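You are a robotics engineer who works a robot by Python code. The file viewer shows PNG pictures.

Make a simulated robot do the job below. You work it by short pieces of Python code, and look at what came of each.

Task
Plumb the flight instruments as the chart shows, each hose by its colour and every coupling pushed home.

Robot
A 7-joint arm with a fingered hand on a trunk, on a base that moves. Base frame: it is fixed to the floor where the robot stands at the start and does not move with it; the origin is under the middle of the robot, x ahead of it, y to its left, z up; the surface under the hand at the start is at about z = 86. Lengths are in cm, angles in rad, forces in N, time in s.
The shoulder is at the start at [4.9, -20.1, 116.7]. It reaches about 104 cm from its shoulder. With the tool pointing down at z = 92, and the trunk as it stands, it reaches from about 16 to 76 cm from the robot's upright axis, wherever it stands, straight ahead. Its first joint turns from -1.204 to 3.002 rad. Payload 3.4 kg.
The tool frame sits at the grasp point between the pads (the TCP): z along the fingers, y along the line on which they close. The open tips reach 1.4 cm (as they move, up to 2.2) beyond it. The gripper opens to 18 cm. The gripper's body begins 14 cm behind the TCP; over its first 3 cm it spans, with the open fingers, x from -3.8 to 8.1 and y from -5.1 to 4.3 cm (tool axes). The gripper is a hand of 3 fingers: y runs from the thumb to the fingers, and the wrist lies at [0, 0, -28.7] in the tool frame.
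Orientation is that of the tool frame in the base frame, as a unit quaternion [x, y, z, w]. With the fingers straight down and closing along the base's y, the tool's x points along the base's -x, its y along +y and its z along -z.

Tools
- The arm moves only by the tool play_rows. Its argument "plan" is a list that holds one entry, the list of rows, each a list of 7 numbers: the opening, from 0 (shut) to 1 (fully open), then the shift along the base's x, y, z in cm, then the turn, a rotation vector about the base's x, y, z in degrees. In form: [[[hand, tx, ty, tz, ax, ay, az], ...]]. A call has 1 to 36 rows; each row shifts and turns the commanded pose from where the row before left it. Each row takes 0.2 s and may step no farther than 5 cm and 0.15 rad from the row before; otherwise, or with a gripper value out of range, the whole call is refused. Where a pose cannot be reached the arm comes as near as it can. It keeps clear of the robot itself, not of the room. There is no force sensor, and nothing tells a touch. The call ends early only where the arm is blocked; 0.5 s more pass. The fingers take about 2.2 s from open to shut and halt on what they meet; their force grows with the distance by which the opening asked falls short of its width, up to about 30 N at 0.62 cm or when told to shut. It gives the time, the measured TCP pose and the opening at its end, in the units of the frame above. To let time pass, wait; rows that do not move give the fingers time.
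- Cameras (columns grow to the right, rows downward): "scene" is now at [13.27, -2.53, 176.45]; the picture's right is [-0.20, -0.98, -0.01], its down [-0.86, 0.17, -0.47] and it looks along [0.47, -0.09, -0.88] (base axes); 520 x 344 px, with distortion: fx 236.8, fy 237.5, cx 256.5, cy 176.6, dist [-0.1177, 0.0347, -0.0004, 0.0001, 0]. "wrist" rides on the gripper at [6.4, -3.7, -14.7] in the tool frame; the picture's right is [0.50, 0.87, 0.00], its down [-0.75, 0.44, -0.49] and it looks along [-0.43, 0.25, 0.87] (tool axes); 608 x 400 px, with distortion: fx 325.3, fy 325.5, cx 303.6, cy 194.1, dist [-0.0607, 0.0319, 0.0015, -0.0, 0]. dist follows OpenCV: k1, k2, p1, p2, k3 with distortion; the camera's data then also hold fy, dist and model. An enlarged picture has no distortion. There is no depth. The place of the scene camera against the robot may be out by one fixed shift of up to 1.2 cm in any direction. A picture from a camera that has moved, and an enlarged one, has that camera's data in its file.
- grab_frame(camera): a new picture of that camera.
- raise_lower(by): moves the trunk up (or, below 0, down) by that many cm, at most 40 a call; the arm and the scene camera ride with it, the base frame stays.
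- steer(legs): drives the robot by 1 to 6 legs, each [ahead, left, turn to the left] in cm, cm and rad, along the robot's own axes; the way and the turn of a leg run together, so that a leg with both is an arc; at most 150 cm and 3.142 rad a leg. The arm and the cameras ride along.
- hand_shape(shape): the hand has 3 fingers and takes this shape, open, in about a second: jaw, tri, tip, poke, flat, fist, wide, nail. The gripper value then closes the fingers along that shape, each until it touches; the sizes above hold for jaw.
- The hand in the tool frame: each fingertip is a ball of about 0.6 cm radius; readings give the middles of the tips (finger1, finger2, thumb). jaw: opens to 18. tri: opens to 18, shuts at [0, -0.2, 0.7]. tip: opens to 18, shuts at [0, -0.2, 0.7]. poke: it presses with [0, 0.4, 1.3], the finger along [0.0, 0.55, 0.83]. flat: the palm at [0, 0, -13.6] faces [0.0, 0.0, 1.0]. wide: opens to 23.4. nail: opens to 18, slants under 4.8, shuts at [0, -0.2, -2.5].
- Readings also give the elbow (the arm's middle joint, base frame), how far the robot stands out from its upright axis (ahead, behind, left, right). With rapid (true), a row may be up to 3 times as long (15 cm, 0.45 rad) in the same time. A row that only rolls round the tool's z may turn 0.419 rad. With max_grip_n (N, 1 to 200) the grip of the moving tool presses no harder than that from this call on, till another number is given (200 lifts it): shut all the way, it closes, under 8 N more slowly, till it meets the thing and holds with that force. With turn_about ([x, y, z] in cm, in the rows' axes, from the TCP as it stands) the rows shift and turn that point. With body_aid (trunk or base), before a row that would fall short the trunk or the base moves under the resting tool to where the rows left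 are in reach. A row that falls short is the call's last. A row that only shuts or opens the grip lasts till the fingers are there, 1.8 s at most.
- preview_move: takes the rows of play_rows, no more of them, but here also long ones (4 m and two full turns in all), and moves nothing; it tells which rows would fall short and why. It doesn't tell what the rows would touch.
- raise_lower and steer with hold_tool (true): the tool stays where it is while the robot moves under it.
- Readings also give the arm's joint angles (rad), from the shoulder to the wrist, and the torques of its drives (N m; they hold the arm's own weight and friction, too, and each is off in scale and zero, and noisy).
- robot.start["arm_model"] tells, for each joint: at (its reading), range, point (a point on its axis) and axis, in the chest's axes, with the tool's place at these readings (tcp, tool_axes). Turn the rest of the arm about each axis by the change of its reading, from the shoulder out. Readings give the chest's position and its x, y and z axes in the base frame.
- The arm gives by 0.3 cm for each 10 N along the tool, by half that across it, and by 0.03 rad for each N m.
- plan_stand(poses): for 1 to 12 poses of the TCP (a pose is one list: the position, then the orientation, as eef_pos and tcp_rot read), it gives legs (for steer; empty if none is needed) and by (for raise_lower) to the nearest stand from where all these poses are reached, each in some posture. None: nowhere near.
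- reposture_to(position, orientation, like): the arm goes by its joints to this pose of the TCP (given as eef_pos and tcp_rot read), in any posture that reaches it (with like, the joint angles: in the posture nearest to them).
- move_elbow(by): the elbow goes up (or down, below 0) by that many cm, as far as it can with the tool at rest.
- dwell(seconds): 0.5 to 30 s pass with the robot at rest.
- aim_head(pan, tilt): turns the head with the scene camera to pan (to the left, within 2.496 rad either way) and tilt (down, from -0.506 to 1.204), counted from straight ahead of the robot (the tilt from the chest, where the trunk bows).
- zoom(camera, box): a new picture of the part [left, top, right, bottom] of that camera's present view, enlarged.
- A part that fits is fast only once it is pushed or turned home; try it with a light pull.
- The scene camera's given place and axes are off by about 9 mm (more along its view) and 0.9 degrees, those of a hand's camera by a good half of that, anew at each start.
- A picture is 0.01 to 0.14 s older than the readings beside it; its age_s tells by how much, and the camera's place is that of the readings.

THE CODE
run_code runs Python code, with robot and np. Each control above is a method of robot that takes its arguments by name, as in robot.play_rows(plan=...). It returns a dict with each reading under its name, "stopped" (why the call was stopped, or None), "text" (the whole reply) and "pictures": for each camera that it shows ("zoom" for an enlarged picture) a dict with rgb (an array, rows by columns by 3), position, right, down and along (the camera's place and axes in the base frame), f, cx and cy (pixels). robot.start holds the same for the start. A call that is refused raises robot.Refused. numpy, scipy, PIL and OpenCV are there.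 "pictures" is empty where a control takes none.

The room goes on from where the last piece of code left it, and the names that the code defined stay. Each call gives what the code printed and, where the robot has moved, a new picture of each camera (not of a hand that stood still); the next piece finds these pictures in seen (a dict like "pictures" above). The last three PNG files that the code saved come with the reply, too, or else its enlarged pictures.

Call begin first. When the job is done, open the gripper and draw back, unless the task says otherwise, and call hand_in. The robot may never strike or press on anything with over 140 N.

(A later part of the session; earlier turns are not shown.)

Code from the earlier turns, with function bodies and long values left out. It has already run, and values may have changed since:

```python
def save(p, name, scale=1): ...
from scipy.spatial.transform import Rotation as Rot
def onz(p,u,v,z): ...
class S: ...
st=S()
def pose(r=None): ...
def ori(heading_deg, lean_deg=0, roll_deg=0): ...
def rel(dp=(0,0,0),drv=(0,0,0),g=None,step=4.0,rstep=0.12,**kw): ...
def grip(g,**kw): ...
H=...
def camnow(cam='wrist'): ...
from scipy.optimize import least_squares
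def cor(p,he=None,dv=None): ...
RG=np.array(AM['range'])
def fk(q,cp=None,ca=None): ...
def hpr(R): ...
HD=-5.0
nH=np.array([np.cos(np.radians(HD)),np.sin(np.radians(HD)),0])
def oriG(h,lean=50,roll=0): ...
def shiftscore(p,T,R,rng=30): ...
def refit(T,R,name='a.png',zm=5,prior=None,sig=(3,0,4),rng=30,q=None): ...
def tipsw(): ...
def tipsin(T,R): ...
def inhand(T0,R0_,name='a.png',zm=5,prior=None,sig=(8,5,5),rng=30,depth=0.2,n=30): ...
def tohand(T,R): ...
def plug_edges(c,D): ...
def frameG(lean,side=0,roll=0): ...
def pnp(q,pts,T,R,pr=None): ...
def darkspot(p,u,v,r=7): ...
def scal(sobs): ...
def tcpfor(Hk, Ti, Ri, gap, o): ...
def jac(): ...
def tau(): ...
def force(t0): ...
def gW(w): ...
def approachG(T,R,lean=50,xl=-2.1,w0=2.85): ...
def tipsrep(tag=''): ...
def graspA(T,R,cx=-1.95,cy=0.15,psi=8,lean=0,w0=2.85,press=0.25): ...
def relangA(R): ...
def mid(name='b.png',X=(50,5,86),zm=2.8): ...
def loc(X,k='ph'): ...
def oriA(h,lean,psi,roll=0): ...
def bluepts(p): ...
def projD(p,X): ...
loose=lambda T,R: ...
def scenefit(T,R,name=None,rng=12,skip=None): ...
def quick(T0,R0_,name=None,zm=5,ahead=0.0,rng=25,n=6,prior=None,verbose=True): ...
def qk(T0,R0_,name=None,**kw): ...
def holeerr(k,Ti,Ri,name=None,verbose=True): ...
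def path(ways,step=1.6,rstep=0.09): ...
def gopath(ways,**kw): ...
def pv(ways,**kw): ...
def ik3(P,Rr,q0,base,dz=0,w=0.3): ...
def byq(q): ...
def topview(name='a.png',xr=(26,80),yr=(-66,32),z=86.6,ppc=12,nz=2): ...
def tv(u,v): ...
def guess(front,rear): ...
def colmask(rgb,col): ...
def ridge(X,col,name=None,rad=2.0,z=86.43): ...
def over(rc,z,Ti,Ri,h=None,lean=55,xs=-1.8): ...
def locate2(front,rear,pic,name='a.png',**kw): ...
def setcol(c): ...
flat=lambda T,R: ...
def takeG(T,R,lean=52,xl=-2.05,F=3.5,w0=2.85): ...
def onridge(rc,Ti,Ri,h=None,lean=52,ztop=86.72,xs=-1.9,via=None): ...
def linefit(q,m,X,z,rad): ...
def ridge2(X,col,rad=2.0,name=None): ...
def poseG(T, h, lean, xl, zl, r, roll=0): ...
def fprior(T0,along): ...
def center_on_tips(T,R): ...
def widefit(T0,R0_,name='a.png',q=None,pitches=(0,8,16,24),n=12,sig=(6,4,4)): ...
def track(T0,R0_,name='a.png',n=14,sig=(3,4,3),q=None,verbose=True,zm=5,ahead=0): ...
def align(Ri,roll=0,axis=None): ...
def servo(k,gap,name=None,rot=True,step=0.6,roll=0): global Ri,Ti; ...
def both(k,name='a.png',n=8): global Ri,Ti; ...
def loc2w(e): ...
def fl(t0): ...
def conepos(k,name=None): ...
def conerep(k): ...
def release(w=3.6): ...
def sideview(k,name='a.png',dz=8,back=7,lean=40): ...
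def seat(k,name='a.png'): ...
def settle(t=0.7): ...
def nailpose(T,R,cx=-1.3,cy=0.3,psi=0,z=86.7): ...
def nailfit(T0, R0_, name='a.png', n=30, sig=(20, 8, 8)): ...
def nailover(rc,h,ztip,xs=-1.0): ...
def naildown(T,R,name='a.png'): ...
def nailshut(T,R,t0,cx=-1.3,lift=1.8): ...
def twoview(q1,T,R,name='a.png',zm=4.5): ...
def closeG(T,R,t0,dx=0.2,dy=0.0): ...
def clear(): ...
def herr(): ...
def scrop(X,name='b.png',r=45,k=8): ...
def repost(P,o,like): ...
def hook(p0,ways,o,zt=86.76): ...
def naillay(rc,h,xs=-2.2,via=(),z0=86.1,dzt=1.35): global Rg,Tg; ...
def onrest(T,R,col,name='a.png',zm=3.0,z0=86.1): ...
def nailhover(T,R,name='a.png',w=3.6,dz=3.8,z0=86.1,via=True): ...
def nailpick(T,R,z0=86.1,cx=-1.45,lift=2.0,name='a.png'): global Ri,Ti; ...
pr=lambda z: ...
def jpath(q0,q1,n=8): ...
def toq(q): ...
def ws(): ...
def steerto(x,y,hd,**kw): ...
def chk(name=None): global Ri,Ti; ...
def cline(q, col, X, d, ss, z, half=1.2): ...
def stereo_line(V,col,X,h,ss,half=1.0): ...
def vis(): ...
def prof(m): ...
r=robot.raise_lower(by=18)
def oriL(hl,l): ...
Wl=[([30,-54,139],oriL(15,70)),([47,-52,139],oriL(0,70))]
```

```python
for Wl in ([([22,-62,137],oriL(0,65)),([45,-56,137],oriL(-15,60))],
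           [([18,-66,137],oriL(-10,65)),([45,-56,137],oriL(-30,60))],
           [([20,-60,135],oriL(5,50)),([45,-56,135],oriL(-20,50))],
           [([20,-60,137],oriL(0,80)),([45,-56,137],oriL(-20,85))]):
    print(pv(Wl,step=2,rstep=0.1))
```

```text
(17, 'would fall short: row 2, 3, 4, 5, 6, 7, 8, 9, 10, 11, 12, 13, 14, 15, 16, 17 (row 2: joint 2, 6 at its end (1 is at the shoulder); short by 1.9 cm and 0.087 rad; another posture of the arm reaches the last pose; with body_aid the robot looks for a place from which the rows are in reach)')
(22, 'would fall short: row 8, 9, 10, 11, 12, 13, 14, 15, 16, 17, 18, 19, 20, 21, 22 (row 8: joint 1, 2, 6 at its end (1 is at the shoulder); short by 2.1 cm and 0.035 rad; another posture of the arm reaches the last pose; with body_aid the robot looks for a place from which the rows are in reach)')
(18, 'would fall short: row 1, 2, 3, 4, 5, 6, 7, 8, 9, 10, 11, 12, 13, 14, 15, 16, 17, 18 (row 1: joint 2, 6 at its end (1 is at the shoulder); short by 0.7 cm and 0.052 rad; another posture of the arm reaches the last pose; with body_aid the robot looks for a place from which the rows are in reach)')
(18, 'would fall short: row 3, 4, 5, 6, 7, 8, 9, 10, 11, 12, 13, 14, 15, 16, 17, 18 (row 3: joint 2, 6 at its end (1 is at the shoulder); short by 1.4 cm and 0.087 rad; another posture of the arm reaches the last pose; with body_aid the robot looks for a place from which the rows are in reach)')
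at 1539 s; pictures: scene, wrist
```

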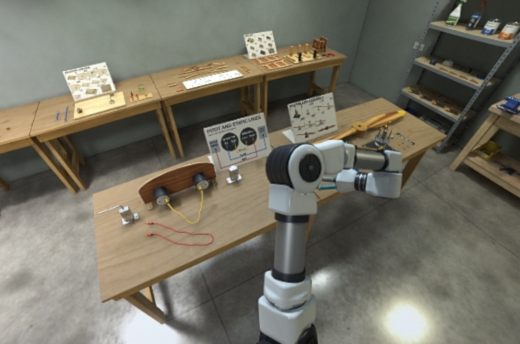

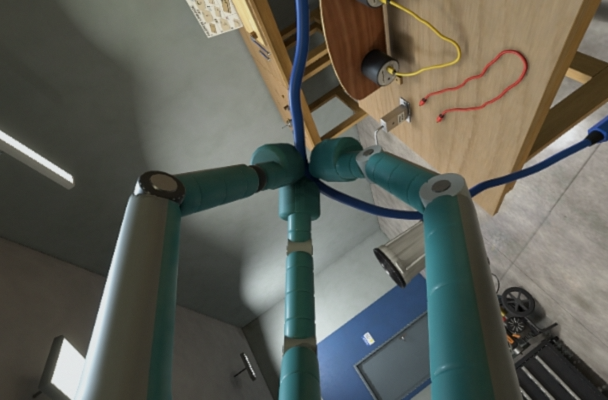

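```python
bx,by,bh=st.last['robot x, y, heading']; d=Rot.from_euler('z',-bh).apply([-6.5-bx,1.0-by,0])
r=robot.steer(legs=[[float(d[0]),float(d[1]),0.0]]); st.last=r; settle(1.0); print(r['stopped'],st.last['robot x, y, heading']); ws()
st.last=robot.aim_head(pan=-1.1,tilt=1.0); settle(0.5)
save(camnow('scene'),'b.png',2)
```

```text
None [-6.34, 1.22, 0.393]
w 0.02 [[0.75, 0.51, 0.71], [-0.51, -0.03, 0.59], [-0.09, -0.55, 0.69]] [ 41.69 -52.75 136.85] [-0.51, 2.574, -1.869, 1.667, -1.478, -1.988, 1.976] [25.47, -32.56, 163.36]
at 1546 s; pictures: scene, wrist, b.png
```

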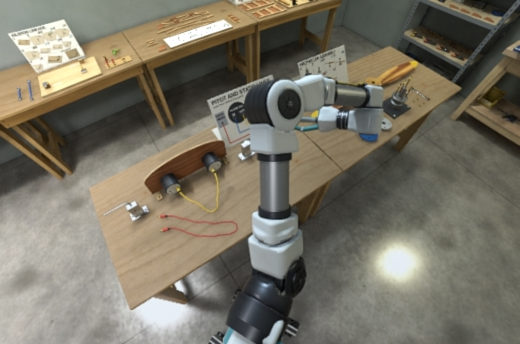

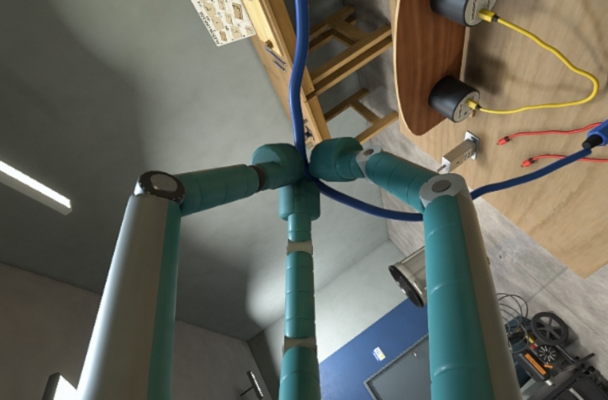

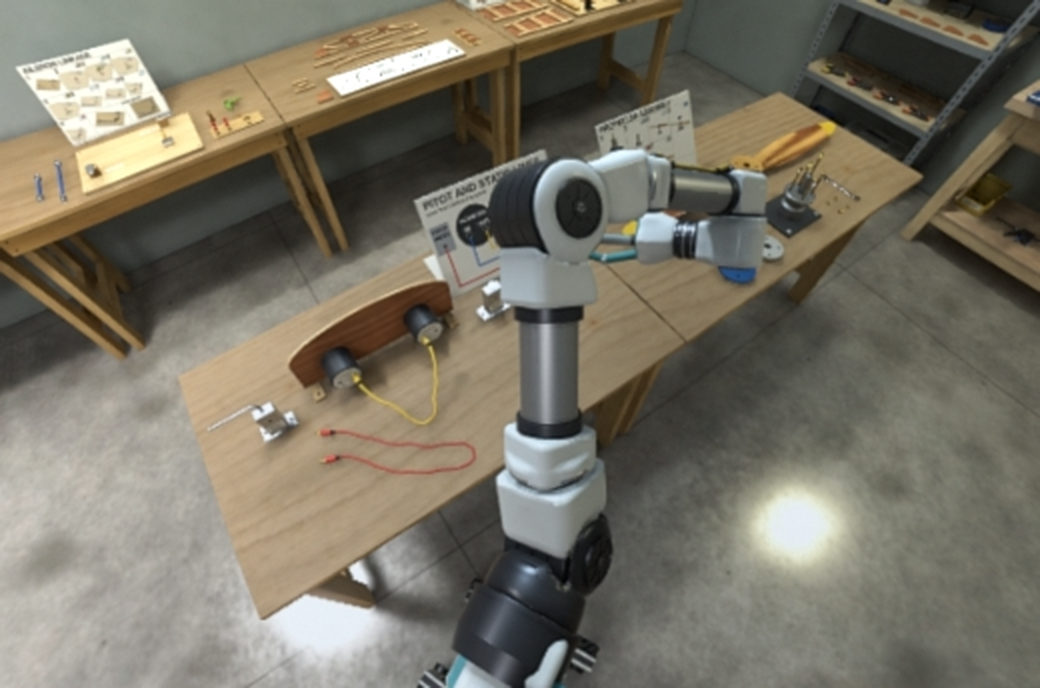

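```python
for Wl in ([([44,-54,125],oriL(15,60)),([48,-55,116],oriL(5,45))],[([42,-53,125],oriL(15,60)),([45,-53,116],oriL(10,50))]):
    print(pv(Wl,step=2,rstep=0.1))
    if gopath(Wl,step=1.6,rstep=0.06): break
settle(1.0); ws(); save(camnow('scene'),'b.png',2)
```

```text
(12, 'would fall short: row 10, 11, 12 (row 10: joint 1, 2 at its end (1 is at the shoulder); short by 1.0 cm and 0.035 rad; another posture of the arm reaches the last pose; with body_aid the robot looks for a place from which the rows are in reach)')
would fall short: row 12, 13 (row 12: joint 1, 2 at its end (1 is at the shoulder); short by 0.7 cm and 0.017 rad; another posture of the arm reaches the last pose; with body_aid the robot looks for a place from which the rows are in reach)
(11, 'every row is in reach')
w 0.02 [[0.89, 0.47, 0.7], [-0.51, -0.03, 0.59], [-0.09, -0.55, 0.69]] [ 44.96 -52.96 115.98] [-0.749, 2.564, -1.532, 1.871, -1.398, -1.456, 1.869] [31.84, -30.26, 158.02]
at 1557 s; pictures: scene, wrist, b.png
```

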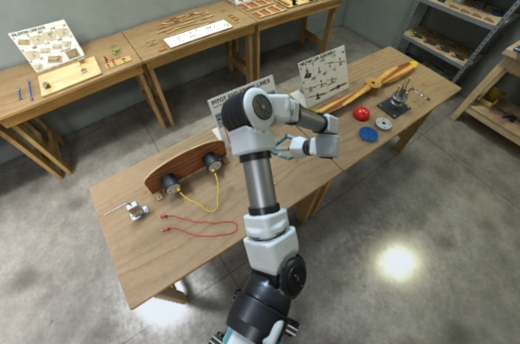

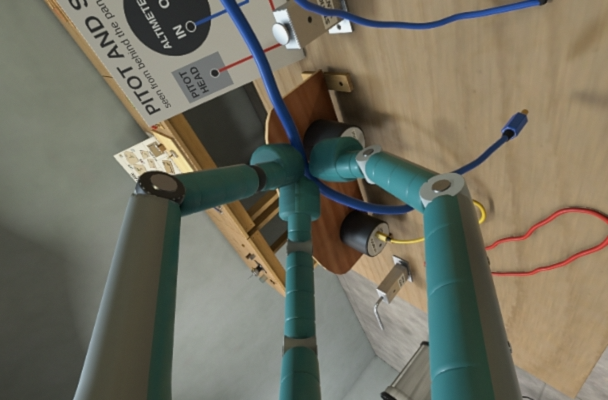

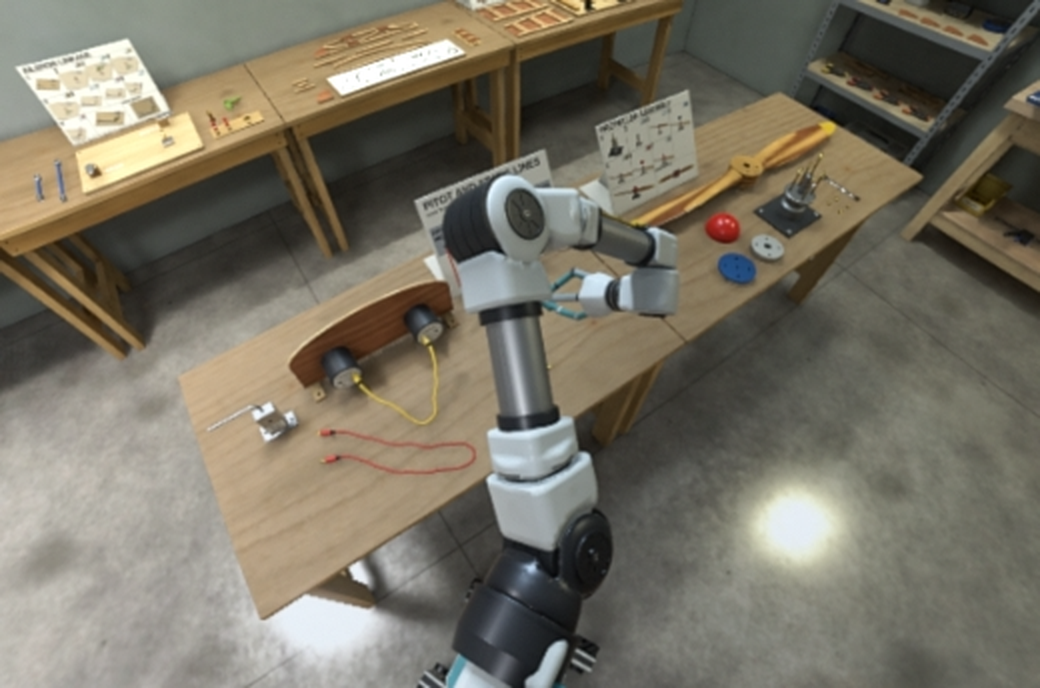

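```python
qw=cor(camnow('wrist'))
print(qw['position'])
for uv in [(543,3),(500,12),(430,22),(380,22),(330,12)]: print(uv,onz(qw,*uv,86.5),onz(qw,*uv,91))
for z in (92,95,98): print(onz(qw,515,125,z))
for Wl in ([([44,-60,105],oriL(0,35)),([42,-66,96],oriL(0,20))],[([42,-56,105],oriL(10,35)),([40,-60,96],oriL(10,20))]):
    print(pv(Wl,step=2,rstep=0.1))
```

```text
[ 31.7  -62.16 123.02]
(543, 3) [ 43.32 -50.26  86.5 ] [ 41.89 -51.73  91.  ]
(500, 12) [ 46.95 -50.14  86.5 ] [ 45.07 -51.62  91.  ]
(430, 22) [ 54.56 -50.34  86.5 ] [ 51.74 -51.79  91.  ]
(380, 22) [ 61.48 -51.42  86.5 ] [ 57.81 -52.74  91.  ]
(330, 12) [ 69.54 -54.15  86.5 ] [ 64.88 -55.14  91.  ]
[ 43.85 -40.72  92.  ]
[ 42.68 -42.79  95.  ]
[ 41.5  -44.86  98.  ]
(13, 'every row is in reach')
(12, 'every row is in reach')
at 1559 s; pictures: scene, wrist
```

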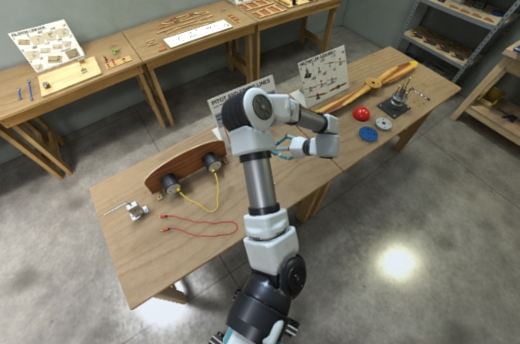

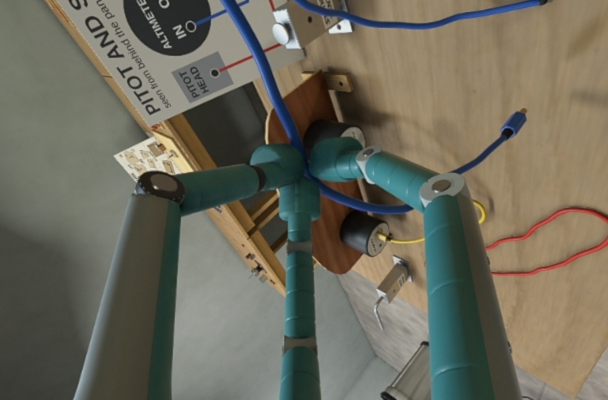

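```python
Wl=[([46,-64,108],oriL(5,35)),([46,-70,101],oriL(10,22))]
if gopath(Wl,step=1.4,rstep=0.06):
    settle(1.0); ws(); save(camnow('scene'),'b.png',2)
```

```text
w 0.02 [[0.91, 0.46, 0.86], [-0.51, -0.03, 0.59], [-0.09, -0.55, 0.69]] [ 45.96 -69.99 100.95] [-0.874, 2.183, -1.185, 1.114, -2.03, -1.016, 2.457] [31.05, -41.28, 147.48]
at 1564 s; pictures: scene, wrist, b.png
```

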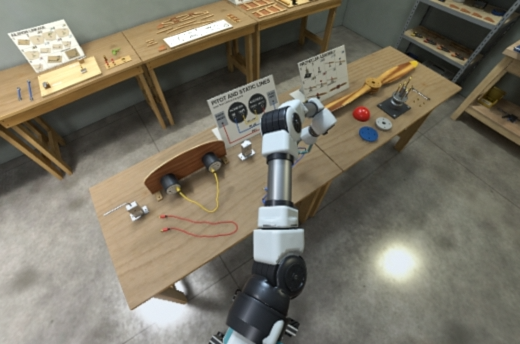

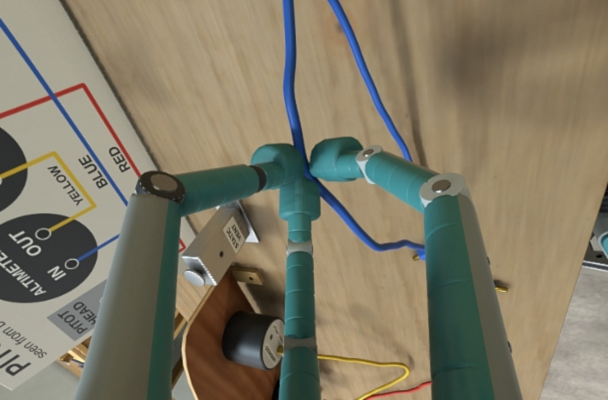

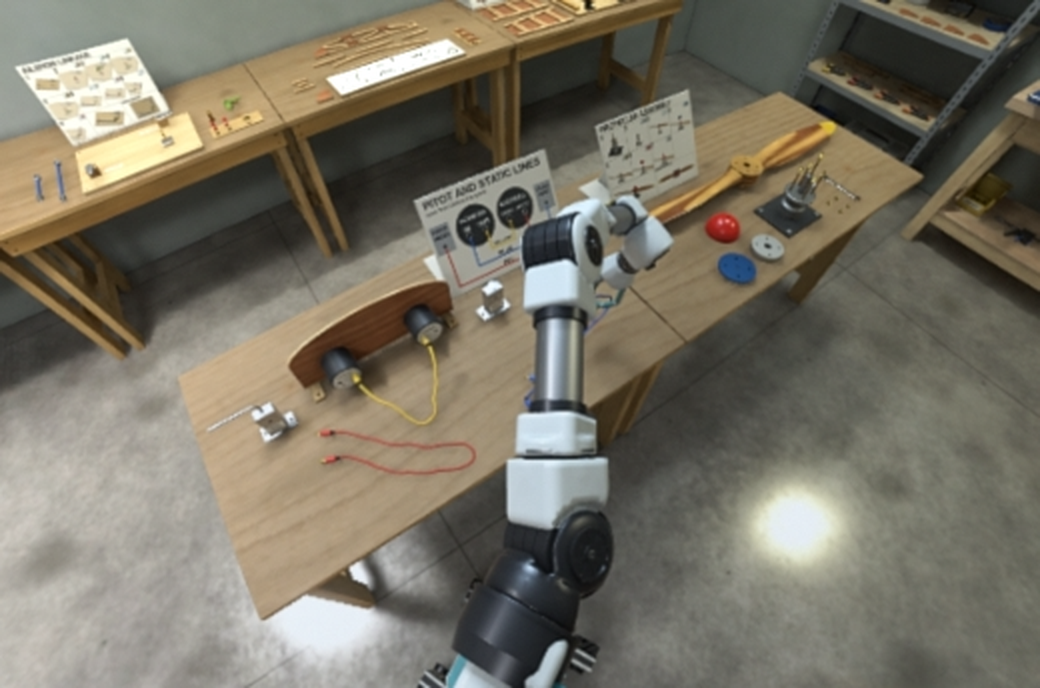

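```python
Wl=[([47.5,-72,94],oriL(10,14)),([48,-73,88.2],oriL(10,10))]
if gopath(Wl,step=1.2,rstep=0.06):
    settle(0.8); ws()
    grip(gW(1.5),max_grip_n=15); settle(0.5); grip(gW(3.5)); settle(0.5)
    rel([-2,2,12],step=2); settle(0.6); ws()
    save(camnow('scene'),'b.png',2)
```

```text
would fall short: row 11, 12 (row 11: joint 1, 5 at its end (1 is at the shoulder); short by 0.8 cm and 0.017 rad; another posture of the arm reaches the last pose; with body_aid the robot looks for a place from which the rows are in reach)
at 1564 s; pictures: scene, wrist
```

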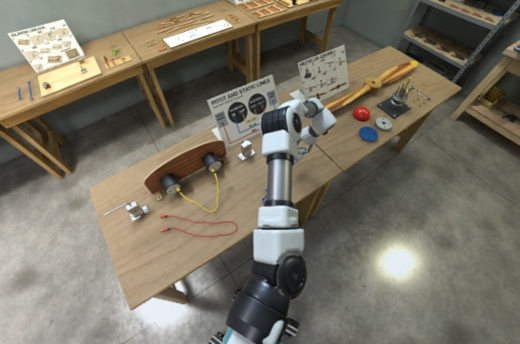

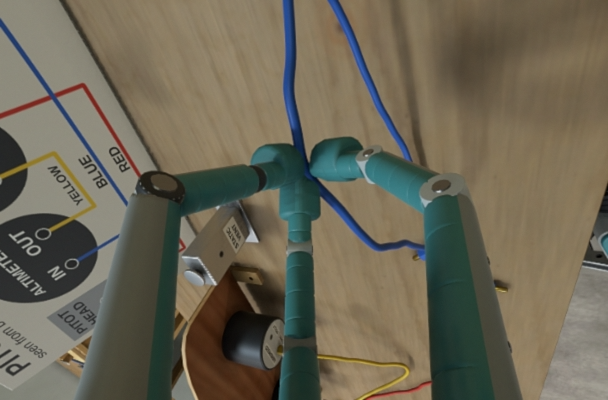

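```python
r=robot.raise_lower(by=-12.5); st.last=r; settle(0.8); ws(); print(tipsw()[:,2],st.last['chest position'])
grip(gW(1.5),max_grip_n=15); settle(0.5); grip(gW(3.5)); settle(0.5); save(camnow('wrist'),'a.png',1)
r=robot.raise_lower(by=14); st.last=r; settle(0.6); ws()
```

```text
w 0.02 [[0.91, 0.46, 0.86], [-0.51, -0.03, 0.59], [-0.09, -0.55, 0.69]] [ 45.85 -70.11  88.53] [-0.819, 2.169, -1.21, 1.115, -2.026, -1.023, 2.436] [31.68, -41.26, 135.02]
[87.35 88.15 88.02] [-4.43, 0.89, 123.35]
w 3.31 [[1.99, 1.21, 0.73], [-2.06, 1.19, 0.8], [-0.04, -2.44, 0.79]] [ 45.83 -70.06 102.51] [-0.867, 2.182, -1.185, 1.114, -2.039, -1.012, 2.461] [30.82, -41.11, 149.13]
at 1572 s; pictures: scene, wrist, a.png
```

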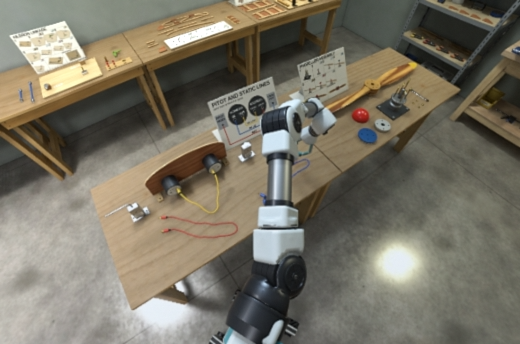

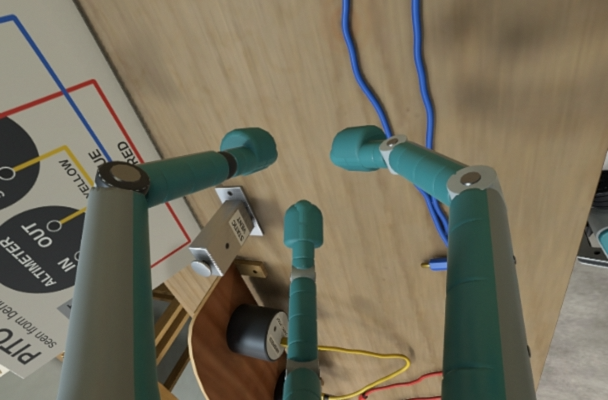

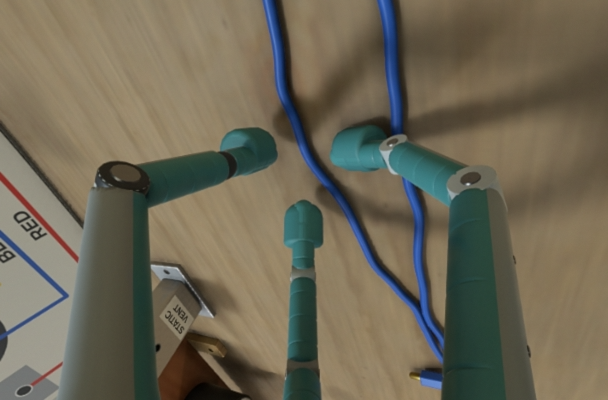

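```python
ZP=86.75
steerto(-45,15,0.4)
q0=np.array(st.last['joint angles']); q1=np.array([-0.4,0.9,1.3,1.8,-1.5,1.3,-0.5])
jpath(q0,q1,8)
```

```text
None [-45.06, 14.46, 0.401]
   [-0.87  2.18 -1.18  1.1  -2.04 -1.02  2.46] tcp [  7. -56. 103.] z [ 0.4  0.1 -0.9] elbow [ -8. -28. 149.] wrist [ -4. -58. 130.]
   [-0.81  2.02 -0.87  1.19 -1.98 -0.73  2.09] tcp [ 12. -49.  93.] z [ 0.5  0.1 -0.8] elbow [-11. -32. 146.] wrist [ -3. -52. 117.]
   [-0.75  1.86 -0.56  1.28 -1.91 -0.44  1.72] tcp [ 19. -40.  88.] z [ 0.7  0.1 -0.7] elbow [-13. -35. 142.] wrist [ -0. -43. 110.]
   [-0.69  1.7  -0.25  1.36 -1.84 -0.15  1.35] tcp [ 25. -31.  89.] z [ 0.7  0.1 -0.7] elbow [-16. -37. 138.] wrist [  4. -34. 109.]
   [-0.63  1.54  0.06  1.45 -1.77  0.14  0.98] tcp [ 30. -23.  95.] z [ 0.7  0.2 -0.7] elbow [-19. -38. 134.] wrist [  9. -28. 114.]
   [-0.58  1.38  0.37  1.54 -1.7   0.43  0.61] tcp [ 32. -19. 105.] z [ 0.8  0.2 -0.6] elbow [-22. -39. 130.] wrist [ 11. -26. 122.]
   [-0.52  1.22  0.68  1.63 -1.64  0.72  0.24] tcp [ 31. -18. 117.] z [ 0.8  0.3 -0.5] elbow [-24. -39. 126.] wrist [  9. -28. 132.]
   [-0.46  1.06  0.99  1.71 -1.57  1.01 -0.13] tcp [ 26. -20. 127.] z [ 0.8  0.4 -0.4] elbow [-27. -38. 122.] wrist [  3. -33. 140.]
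   [-0.4  0.9  1.3  1.8 -1.5  1.3 -0.5] tcp [ 17. -25. 134.] z [ 0.8  0.5 -0.3] elbow [-30. -36. 117.] wrist [ -6. -39. 144.]
at 1579 s; pictures: scene, wrist
```

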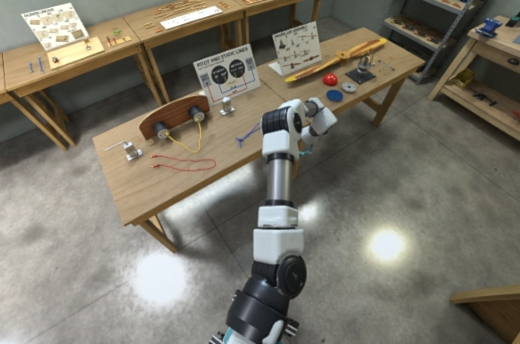

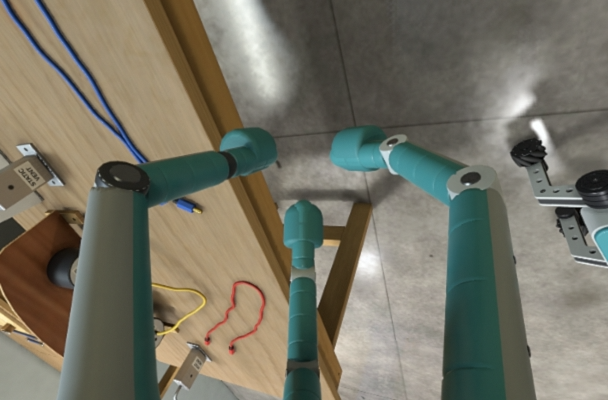

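```python
qs=cor(camnow('scene')); print(onz(qs,452,298,86),onz(qs,452,298,0))
steerto(-60,18,0.4)
for s in (0.25,0.5,0.75,1.0): toq(q0+(q1-q0)*s)
```

```text
[-90.4  -64.47  86.  ] [-129.58 -119.57    0.  ]
None [-60.17, 18.19, 0.395]
[  4. -37.  88.] [-0.726, 1.869, -0.597, 1.302, -1.864, -0.438, 1.682] None w 3.32
[ 15. -20.  95.] [-0.586, 1.321, 0.253, 1.496, -1.874, 0.354, 0.838] None w 3.32
[ 17. -15. 116.] [-0.52, 1.213, 0.698, 1.649, -1.66, 0.737, 0.267] None w 3.32
[  2. -22. 134.] [-0.611, 0.923, 1.363, 1.827, -1.401, 1.164, -0.499] None w 3.32
at 1597 s; pictures: scene, wrist
```

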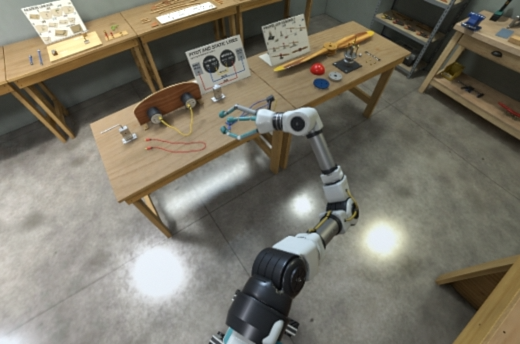

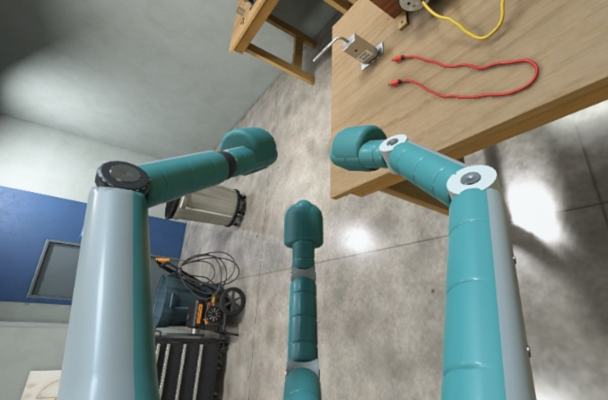

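```python
import linecache,re
keys=[k for k in linecache.cache if 'code' in k and len(k)<20]
keys.sort(key=lambda k:int(re.findall(r'\d+',k)[0]) if re.findall(r'\d+',k) else -1)
print(len(keys),keys[:3],keys[-3:])
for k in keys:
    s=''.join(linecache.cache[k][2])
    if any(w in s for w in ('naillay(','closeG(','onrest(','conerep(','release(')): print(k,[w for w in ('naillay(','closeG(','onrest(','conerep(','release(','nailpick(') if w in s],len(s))
```

```text
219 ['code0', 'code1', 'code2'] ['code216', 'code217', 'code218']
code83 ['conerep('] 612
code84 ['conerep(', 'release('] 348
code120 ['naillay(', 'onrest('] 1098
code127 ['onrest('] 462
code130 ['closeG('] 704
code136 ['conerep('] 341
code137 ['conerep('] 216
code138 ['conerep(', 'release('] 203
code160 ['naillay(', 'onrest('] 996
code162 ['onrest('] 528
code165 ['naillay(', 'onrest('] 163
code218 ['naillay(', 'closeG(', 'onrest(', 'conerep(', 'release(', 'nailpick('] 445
at 1597 s; pictures: none, as the robot has not moved
```

```python
setcol('red')
r=robot.raise_lower(by=-10); st.last=r
steerto(-9,36,0.4); st.last=robot.aim_head(pan=-0.72,tilt=0.95); settle(0.6); ws(); print(st.last['chest position'])
topview('a.png',xr=(24,82),yr=(-40,40),ppc=12)
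```

```text
None [-9.87, 35.36, 0.385]
w 3.32 [[1.95, 1.19, 0.72], [-2.06, 1.19, 0.8], [-0.04, -2.44, 0.79]] [ 51.9   -4.99 124.2 ] [-0.422, 0.894, 1.335, 1.829, -1.484, 1.292, -0.487] [4.3, -14.91, 107.2]
[-8.63, 35.01, 127.27]
at 1607 s; pictures: scene, wrist, a.png
```

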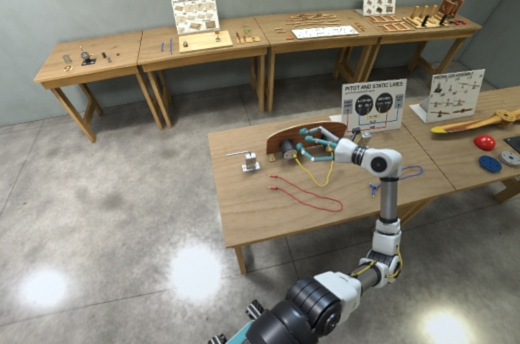

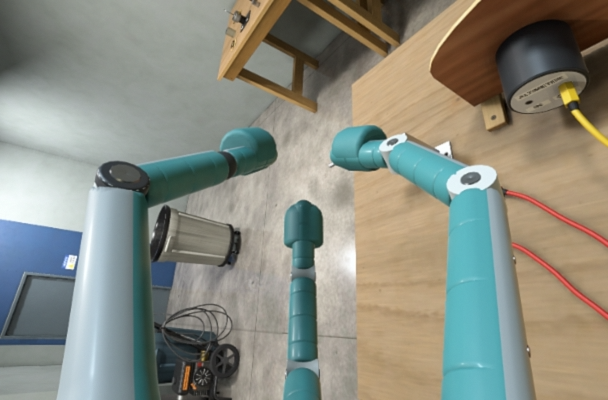

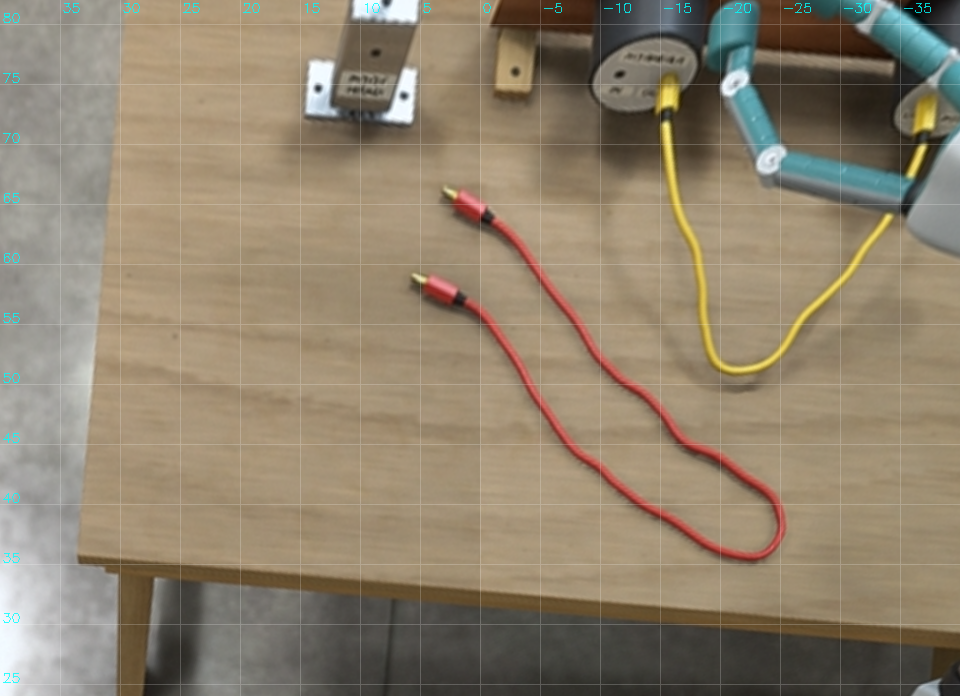

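```python
T,R=guess(tv(428,283),tv(457,296)); print(T,hpr(R))
P,o=nailpose(T,R,-1.3,0.5)
print(pv([([54,2,112],ori(55,30)),(P+[0,0,12],o)],step=3,rstep=0.12))
if gopath([([54,2,112],ori(55,30)),(P+[0,0,14],o)],step=3,rstep=0.12):
    settle(0.5); clear()
    T,R=nailhover(T,R,via=False); clear()
```

```text
[58.41  4.31 86.75] [65.85 -0.    0.  ]
(19, 'every row is in reach')
   forearm axis to table 41.1 elbow [ 25. -11. 134.] wrist [ 57.   4. 127.] q [-0.848, 1.885, 0.63, 1.342, -1.316, 1.361, 0.763]
plug [58.33  4.66 86.75] [63.35  0.93 -2.71] sc 4.66 98 med 0.30 inl 0.85 sd [0.   0.01 0.01] [0.23 0.24 0.07]
   forearm axis to table 31.6 elbow [ 28.  -9. 134.] wrist [ 57.   4. 118.] q [-0.972, 1.983, 0.412, 1.309, -1.15, 1.056, 0.717]
at 1618 s; pictures: scene, wrist, a.png
```

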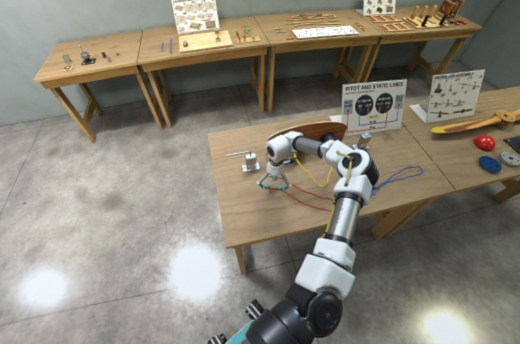

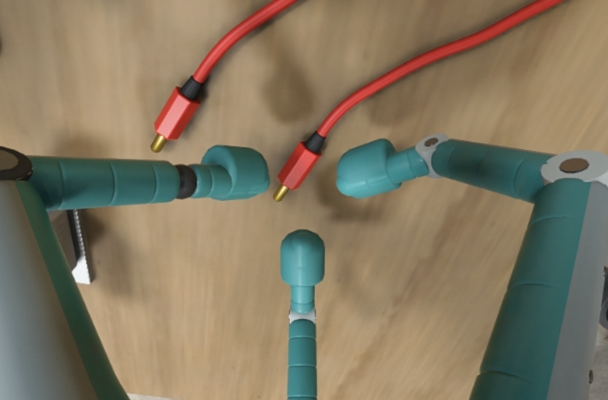

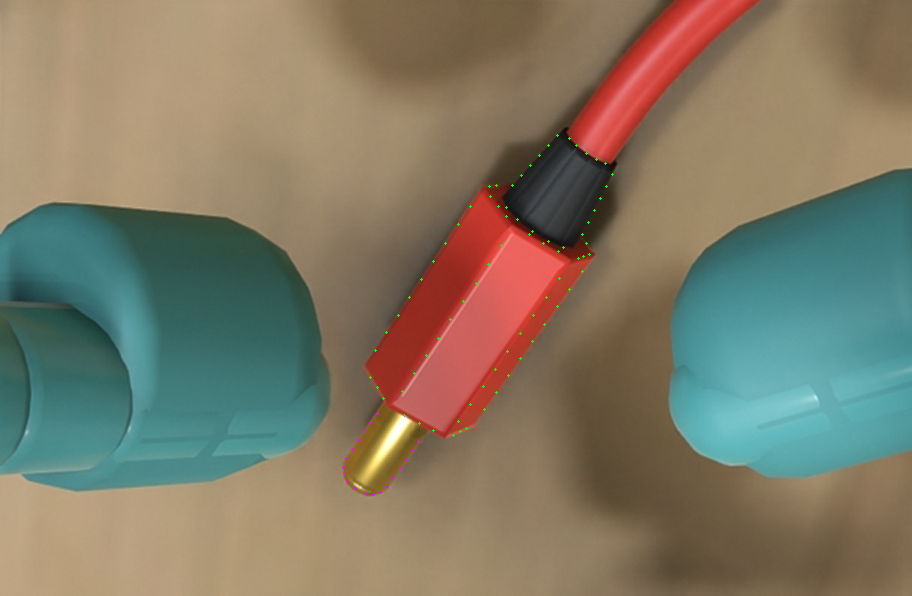

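```python
print(pv([([57,4,84.5],ori(63)),([56,20,85.5],ori(70)),([55,37,85],ori(72))],step=2,rstep=0.1))
q0=np.array(st.last['joint angles']); base=st.last['robot x, y, heading']
import copy
cpn=np.array(st.last['chest position']); can=np.array(st.last['chest axes']).T
def ik4(P,Rr,q0,cp=None,ca=None,w=0.3):
    cp=np.array(st.last['chest position']) if cp is None else cp; ca=np.array(st.last['chest axes']).T if ca is None else ca
    mid_=RG.mean(1); hw=(RG[:,1]-RG[:,0])/2
    def res(q):
        p,R,_=fk(q,cp,ca); return np.concatenate([(p-P)*3,(R*Rr.inv()).as_rotvec()*100,w*((q-mid_)/hw)**5*3,0.05*(q-q0)])
    s=least_squares(res,np.clip(q0,RG[:,0]+1e-3,RG[:,1]-1e-3),bounds=(RG[:,0],RG[:,1]))
    return s.x.round(2),round(float(np.linalg.norm(s.fun[:6])),2),round(float(np.min(np.minimum(s.x-RG[:,0],RG[:,1]-s.x))),2),fk(s.x,cp,ca)[2][3].round(0)
print(ik4(np.array([55,37,85.]),ori(72),q0))
print(ik4(np.array([55,35,86.]),oriG(72,45),q0))
print(ik4(H['ph']-nH*3.3,oriG(HD,82),q0))
```

```text
(20, 'would fall short: row 18, 19, 20 (row 18: joint 1, 2 at its end (1 is at the shoulder); short by 1.1 cm and 0.0 rad; another posture of the arm reaches the last pose; with body_aid the robot looks for a place from which the rows are in reach)')
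(array([-1.15,  2.57,  0.48,  1.44, -0.96,  0.79,  1.13]), 8.69, 0.0, array([ 37.,  11., 138.]))
(array([-1.15,  2.15,  0.38,  1.94,  1.32,  0.09, -3.  ]), 0.64, 0.0, array([ 32.,  -3., 133.]))
(array([ 0.17, -0.12,  0.79,  1.71, -2.47,  0.45, -0.86]), 0.02, 0.28, array([ 7., 23., 90.]))
at 1618 s; pictures: scene, wrist
```

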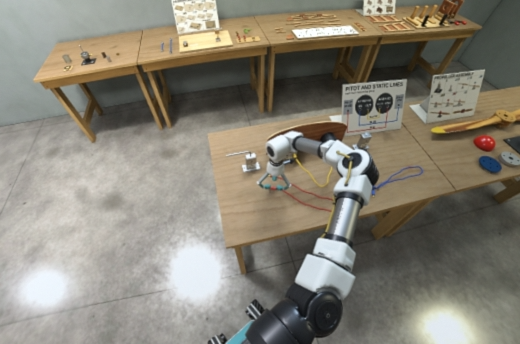

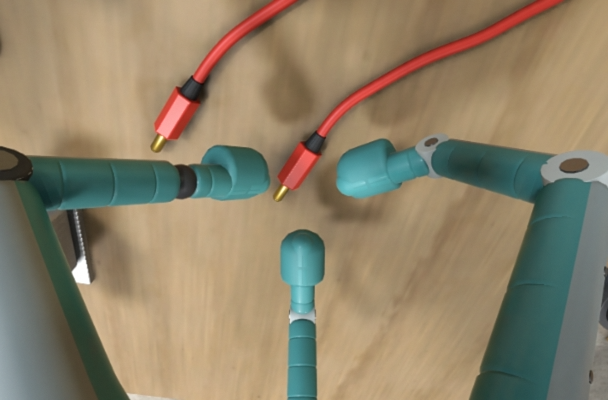

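```python
steerto(-8,47,0.385,hold_tool=True); clear()
r=robot.move_elbow(by=-12); st.last=r; settle(0.8); clear(); print(pose()[0])
print(pv([([57,4,84.5],ori(63)),([56,20,85.5],ori(70)),([55,37,85],ori(72))],step=2,rstep=0.1))
q0=np.array(st.last['joint angles'])
print(ik4(np.array([55,37,85.]),ori(72),q0))
print(ik4(np.array([55,35,86.]),oriG(72,45),q0))
print(ik4(H['ph']-nH*3.3,oriG(HD,82),q0))
```

```text
None [-7.32, 46.85, 0.388]
   forearm axis to table 31.6 elbow [ 25.  -2. 131.] wrist [ 57.   4. 118.] q [-0.812, 1.782, 0.339, 1.208, -1.239, 1.157, 0.499]
   forearm axis to table 31.6 elbow [ 24.  -3. 128.] wrist [ 57.   4. 118.] q [-0.902, 1.719, 0.557, 1.216, -1.353, 1.25, 0.524]
[57.72  3.67 88.36]
(20, 'every row is in reach')
(array([-1.06,  2.4 ,  0.38,  1.52, -1.03,  0.81,  1.04]), 0.02, 0.09, array([ 37.,  16., 137.]))
(array([-0.87,  1.9 ,  0.  ,  1.84,  0.3 ,  0.31, -2.23]), 0.01, 0.28, array([ 27.,  -0., 131.]))
(array([ 0.06,  0.11,  0.86,  1.68, -2.25,  0.51, -0.83]), 0.01, 0.51, array([ 8., 25., 88.]))
at 1627 s; pictures: scene, wrist
```

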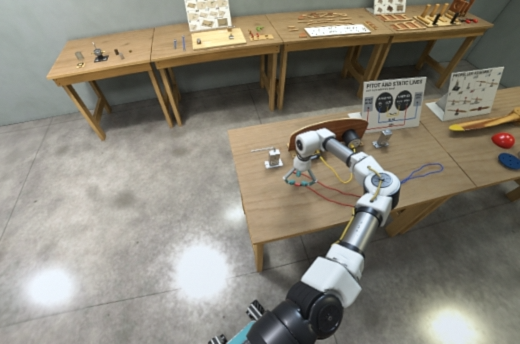

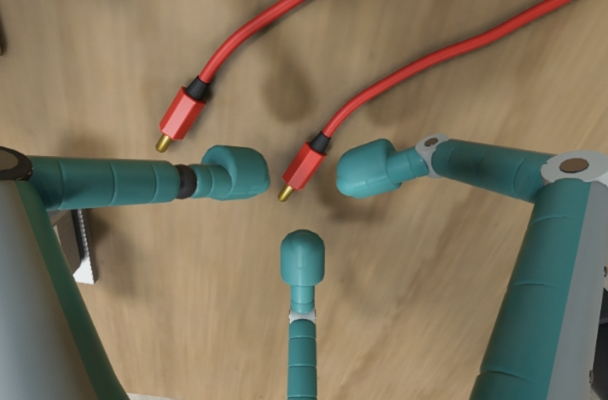

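```python
T,R=refit(T,R,None,3.5,sig=(3,0,6),rng=60)
nailpick(T,R,lift=1.5)
if st.last['grip_width']>1.2:
    gopath([([56.5,14,85.3],ori(67)),([55.5,26,85.3],ori(72))],step=1.4,rstep=0.06); settle(0.5); chk('b.png')
    topview('c.png',xr=(28,78),yr=(-30,45),ppc=10)
```

```text
plug [58.27  4.73 86.77] [63.3   1.22 -2.4 ] sc 4.70 98 med 0.48 inl 0.84 sd [0.   0.01 0.01] [0.23 0.25 0.07]
plug [58.3   4.7  86.76] [63.19  1.29 -2.33] sc 4.74 98 med 0.33 inl 0.94 sd [0.   0.01 0.01] [0.18 0.2  0.06]
centre [-1.48  0.44  0.19] [ 0.33  0.45 -0.51]
[86.72 86.71 86.76] [ 0.93 -0.32  3.39] [[-3.54, 1.64, 0.1], [0.65, 1.78, 0.01], [-1.46, -1.84, -0.05]]
2.01 [[-2.82, 1.38, 0.09], [-0.47, 1.2, 0.07], [-1.59, -1.1, 0.01]]
w 1.82 Ti [-1.6  -0.64 -2.8 ] world [58.5   4.87 88.32] [55.2  4.2 73.1] sc 3.91 n 73 inl 0.84 tips [[-3.03, 0.12, -0.81], [-0.63, 0.09, -1.18], [-1.49, -0.37, 1.02]]
w 1.82 Ti [-1.76 -0.71 -2.8 ] world [56.82 27.22 88.14] [63.9  4.8 72.3] sc 3.81 n 73 inl 0.82 tips [[-3.19, 0.2, -0.87], [-0.79, 0.16, -1.22], [-1.66, -0.35, 0.95]]
    t 1645.6 [[1.26, 0.59, -2.46], [-1.16, 0.59, -2.51], [0.01, -1.5, -2.63]] [-1.007, 2.152, 0.349, 1.508, -1.133, 0.876, 0.88] [33.19, 7.83, 136.02]
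at 1646 s; pictures: scene, wrist, a.png, b.png, c.png
```

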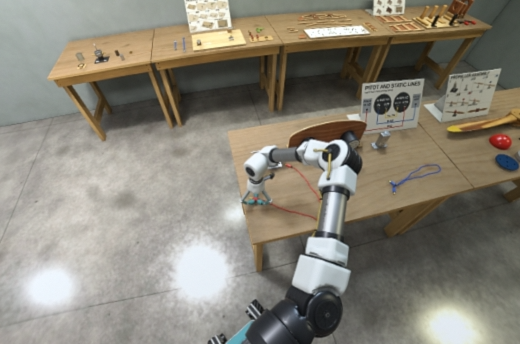

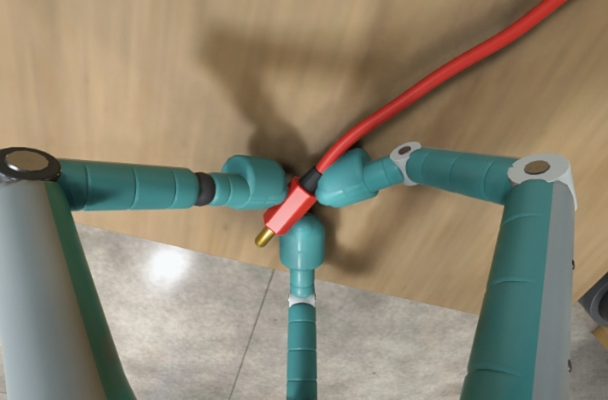

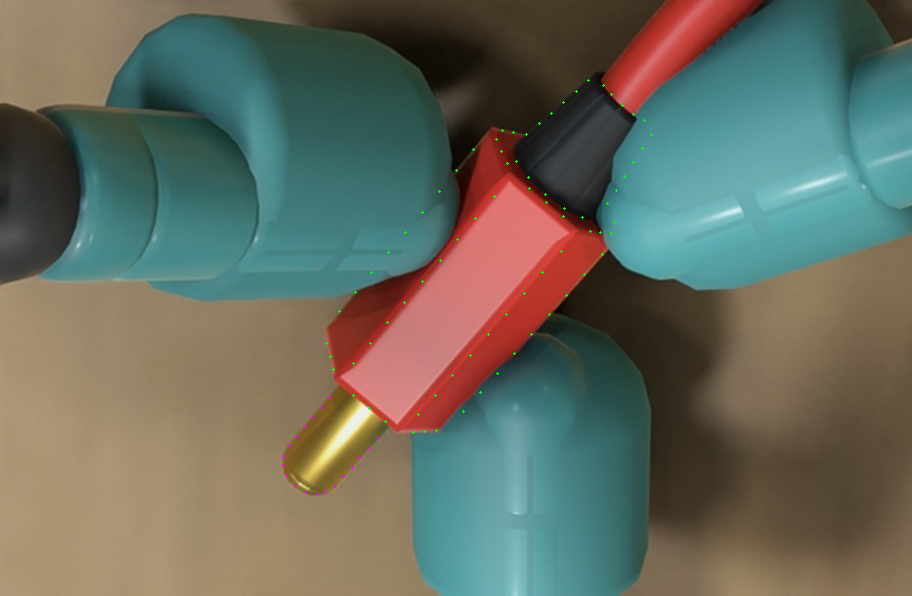

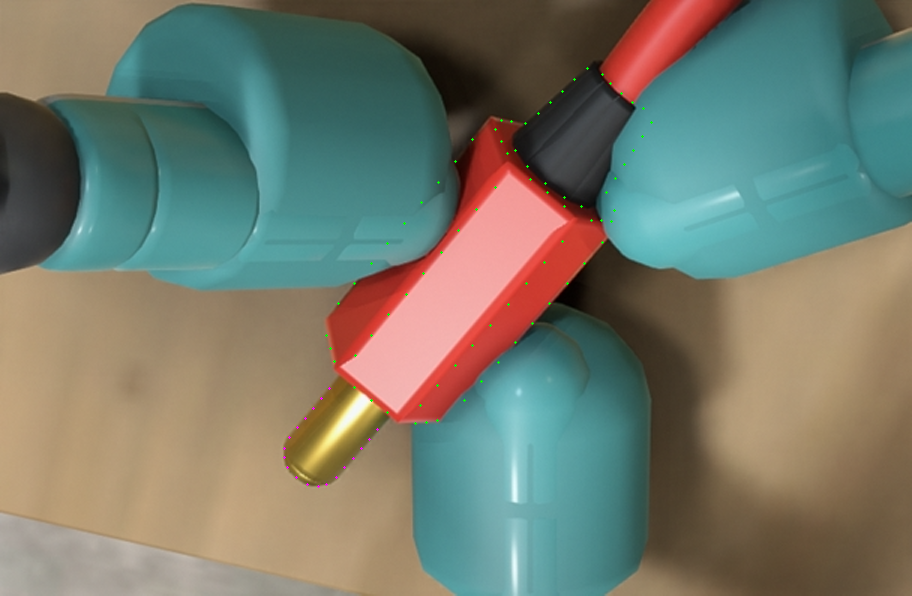

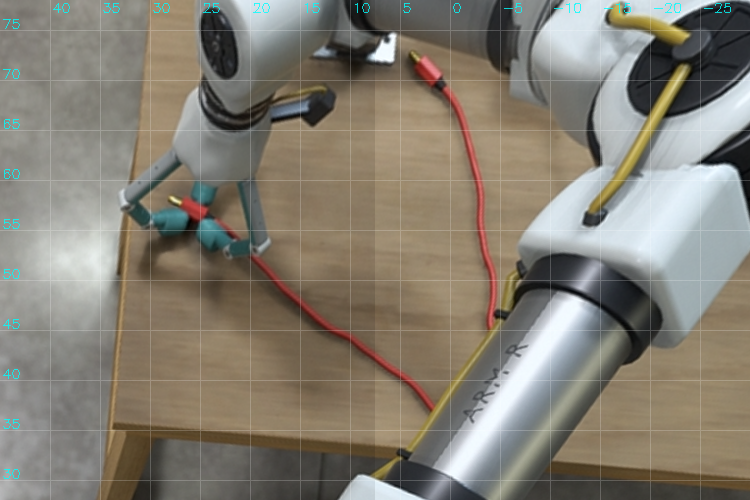

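```python
gopath([([56.5,36,85.0],ori(80))],step=1.2,rstep=0.06); settle(0.5)
rel([0,0,86.5-tipsw()[:,2].mean()],step=0.4); settle(0.6); chk('b.png')
topview('c.png',xr=(28,80),yr=(-25,45),ppc=10)
```

```text
w 1.78 Ti [-1.88 -0.42 -2.37] world [57.14 37.76 86.38] [72.3  6.5 71.6] sc 4.07 n 75 inl 0.76 tips [[-3.23, 0.6, -0.39], [-0.76, 0.52, -0.86], [-1.68, 0.0, 1.4]]
    t 1650.2 [[1.26, 0.59, -2.46], [-1.25, 0.66, -2.51], [0.01, -1.5, -2.63]] [-1.136, 2.36, 0.456, 1.47, -1.086, 0.838, 0.89] [37.29, 15.5, 135.65]
at 1650 s; pictures: scene, wrist, b.png, c.png
```

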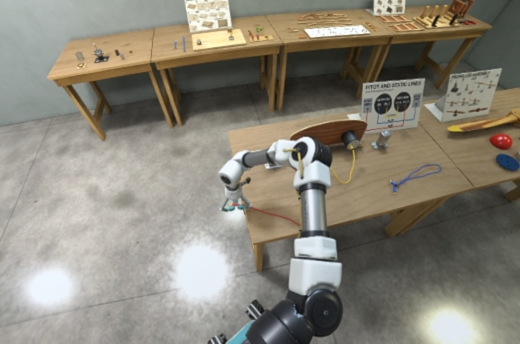

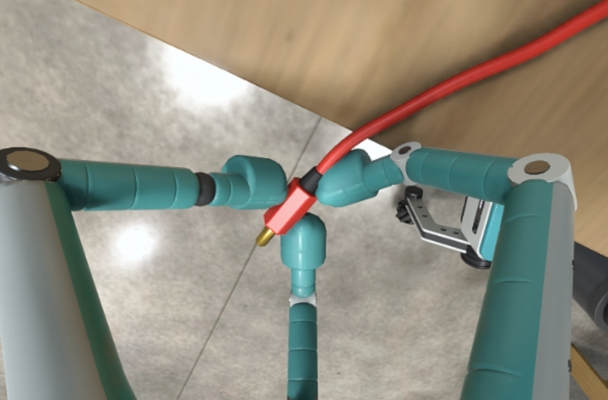

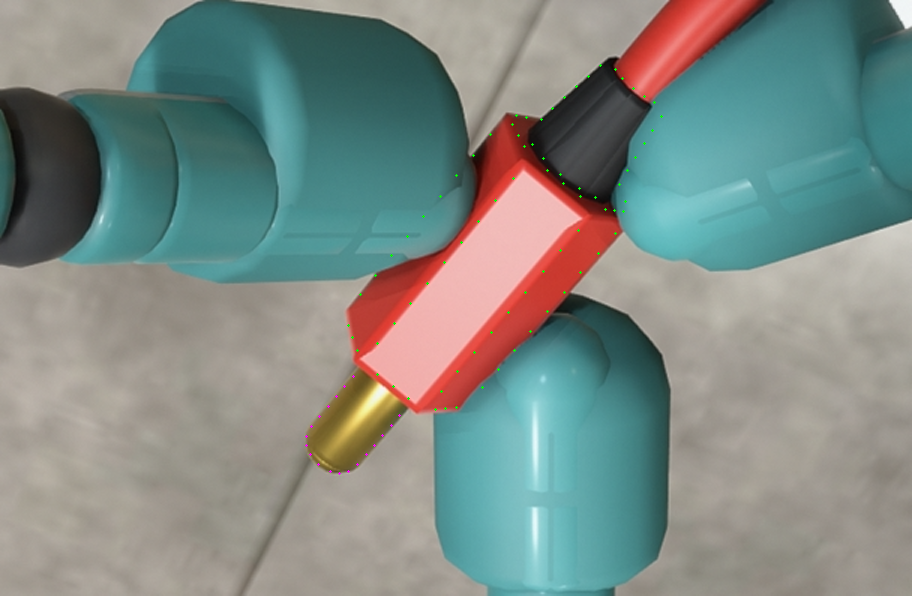

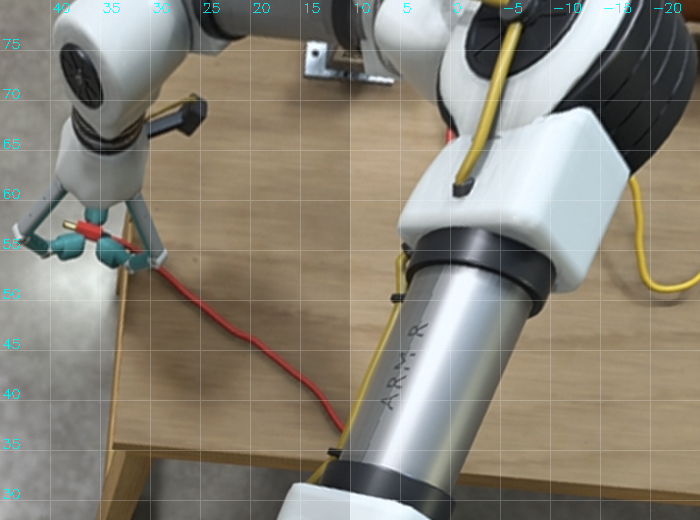

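```python
Wl=[([56.8,36,84.5],ori(80)),([63.5,35.2,84.5],ori(76))]
print(pv(Wl,step=1.0))
if gopath(Wl,step=1.0,rstep=0.06):
    settle(0.6); chk()
topview('c.png',xr=(22,80),yr=(-25,45),ppc=10)
```

```text
(8, 'every row is in reach')
w 1.78 Ti [-1.7  -0.71 -2.57] world [64.54 36.68 87.15] [68.1  4.9 81.9] sc 3.90 n 70 inl 0.83 tips [[-3.11, 0.29, -0.83], [-0.69, 0.14, -1.24], [-1.57, 0.06, 1.05]]
    t 1653.0 [[1.26, 0.59, -2.46], [-1.2, 0.62, -2.48], [0.01, -1.5, -2.63]] [-1.134, 2.562, 0.18, 1.246, -0.586, 0.775, 0.593] [39.13, 22.04, 136.96]
at 1653 s; pictures: scene, wrist, c.png
```

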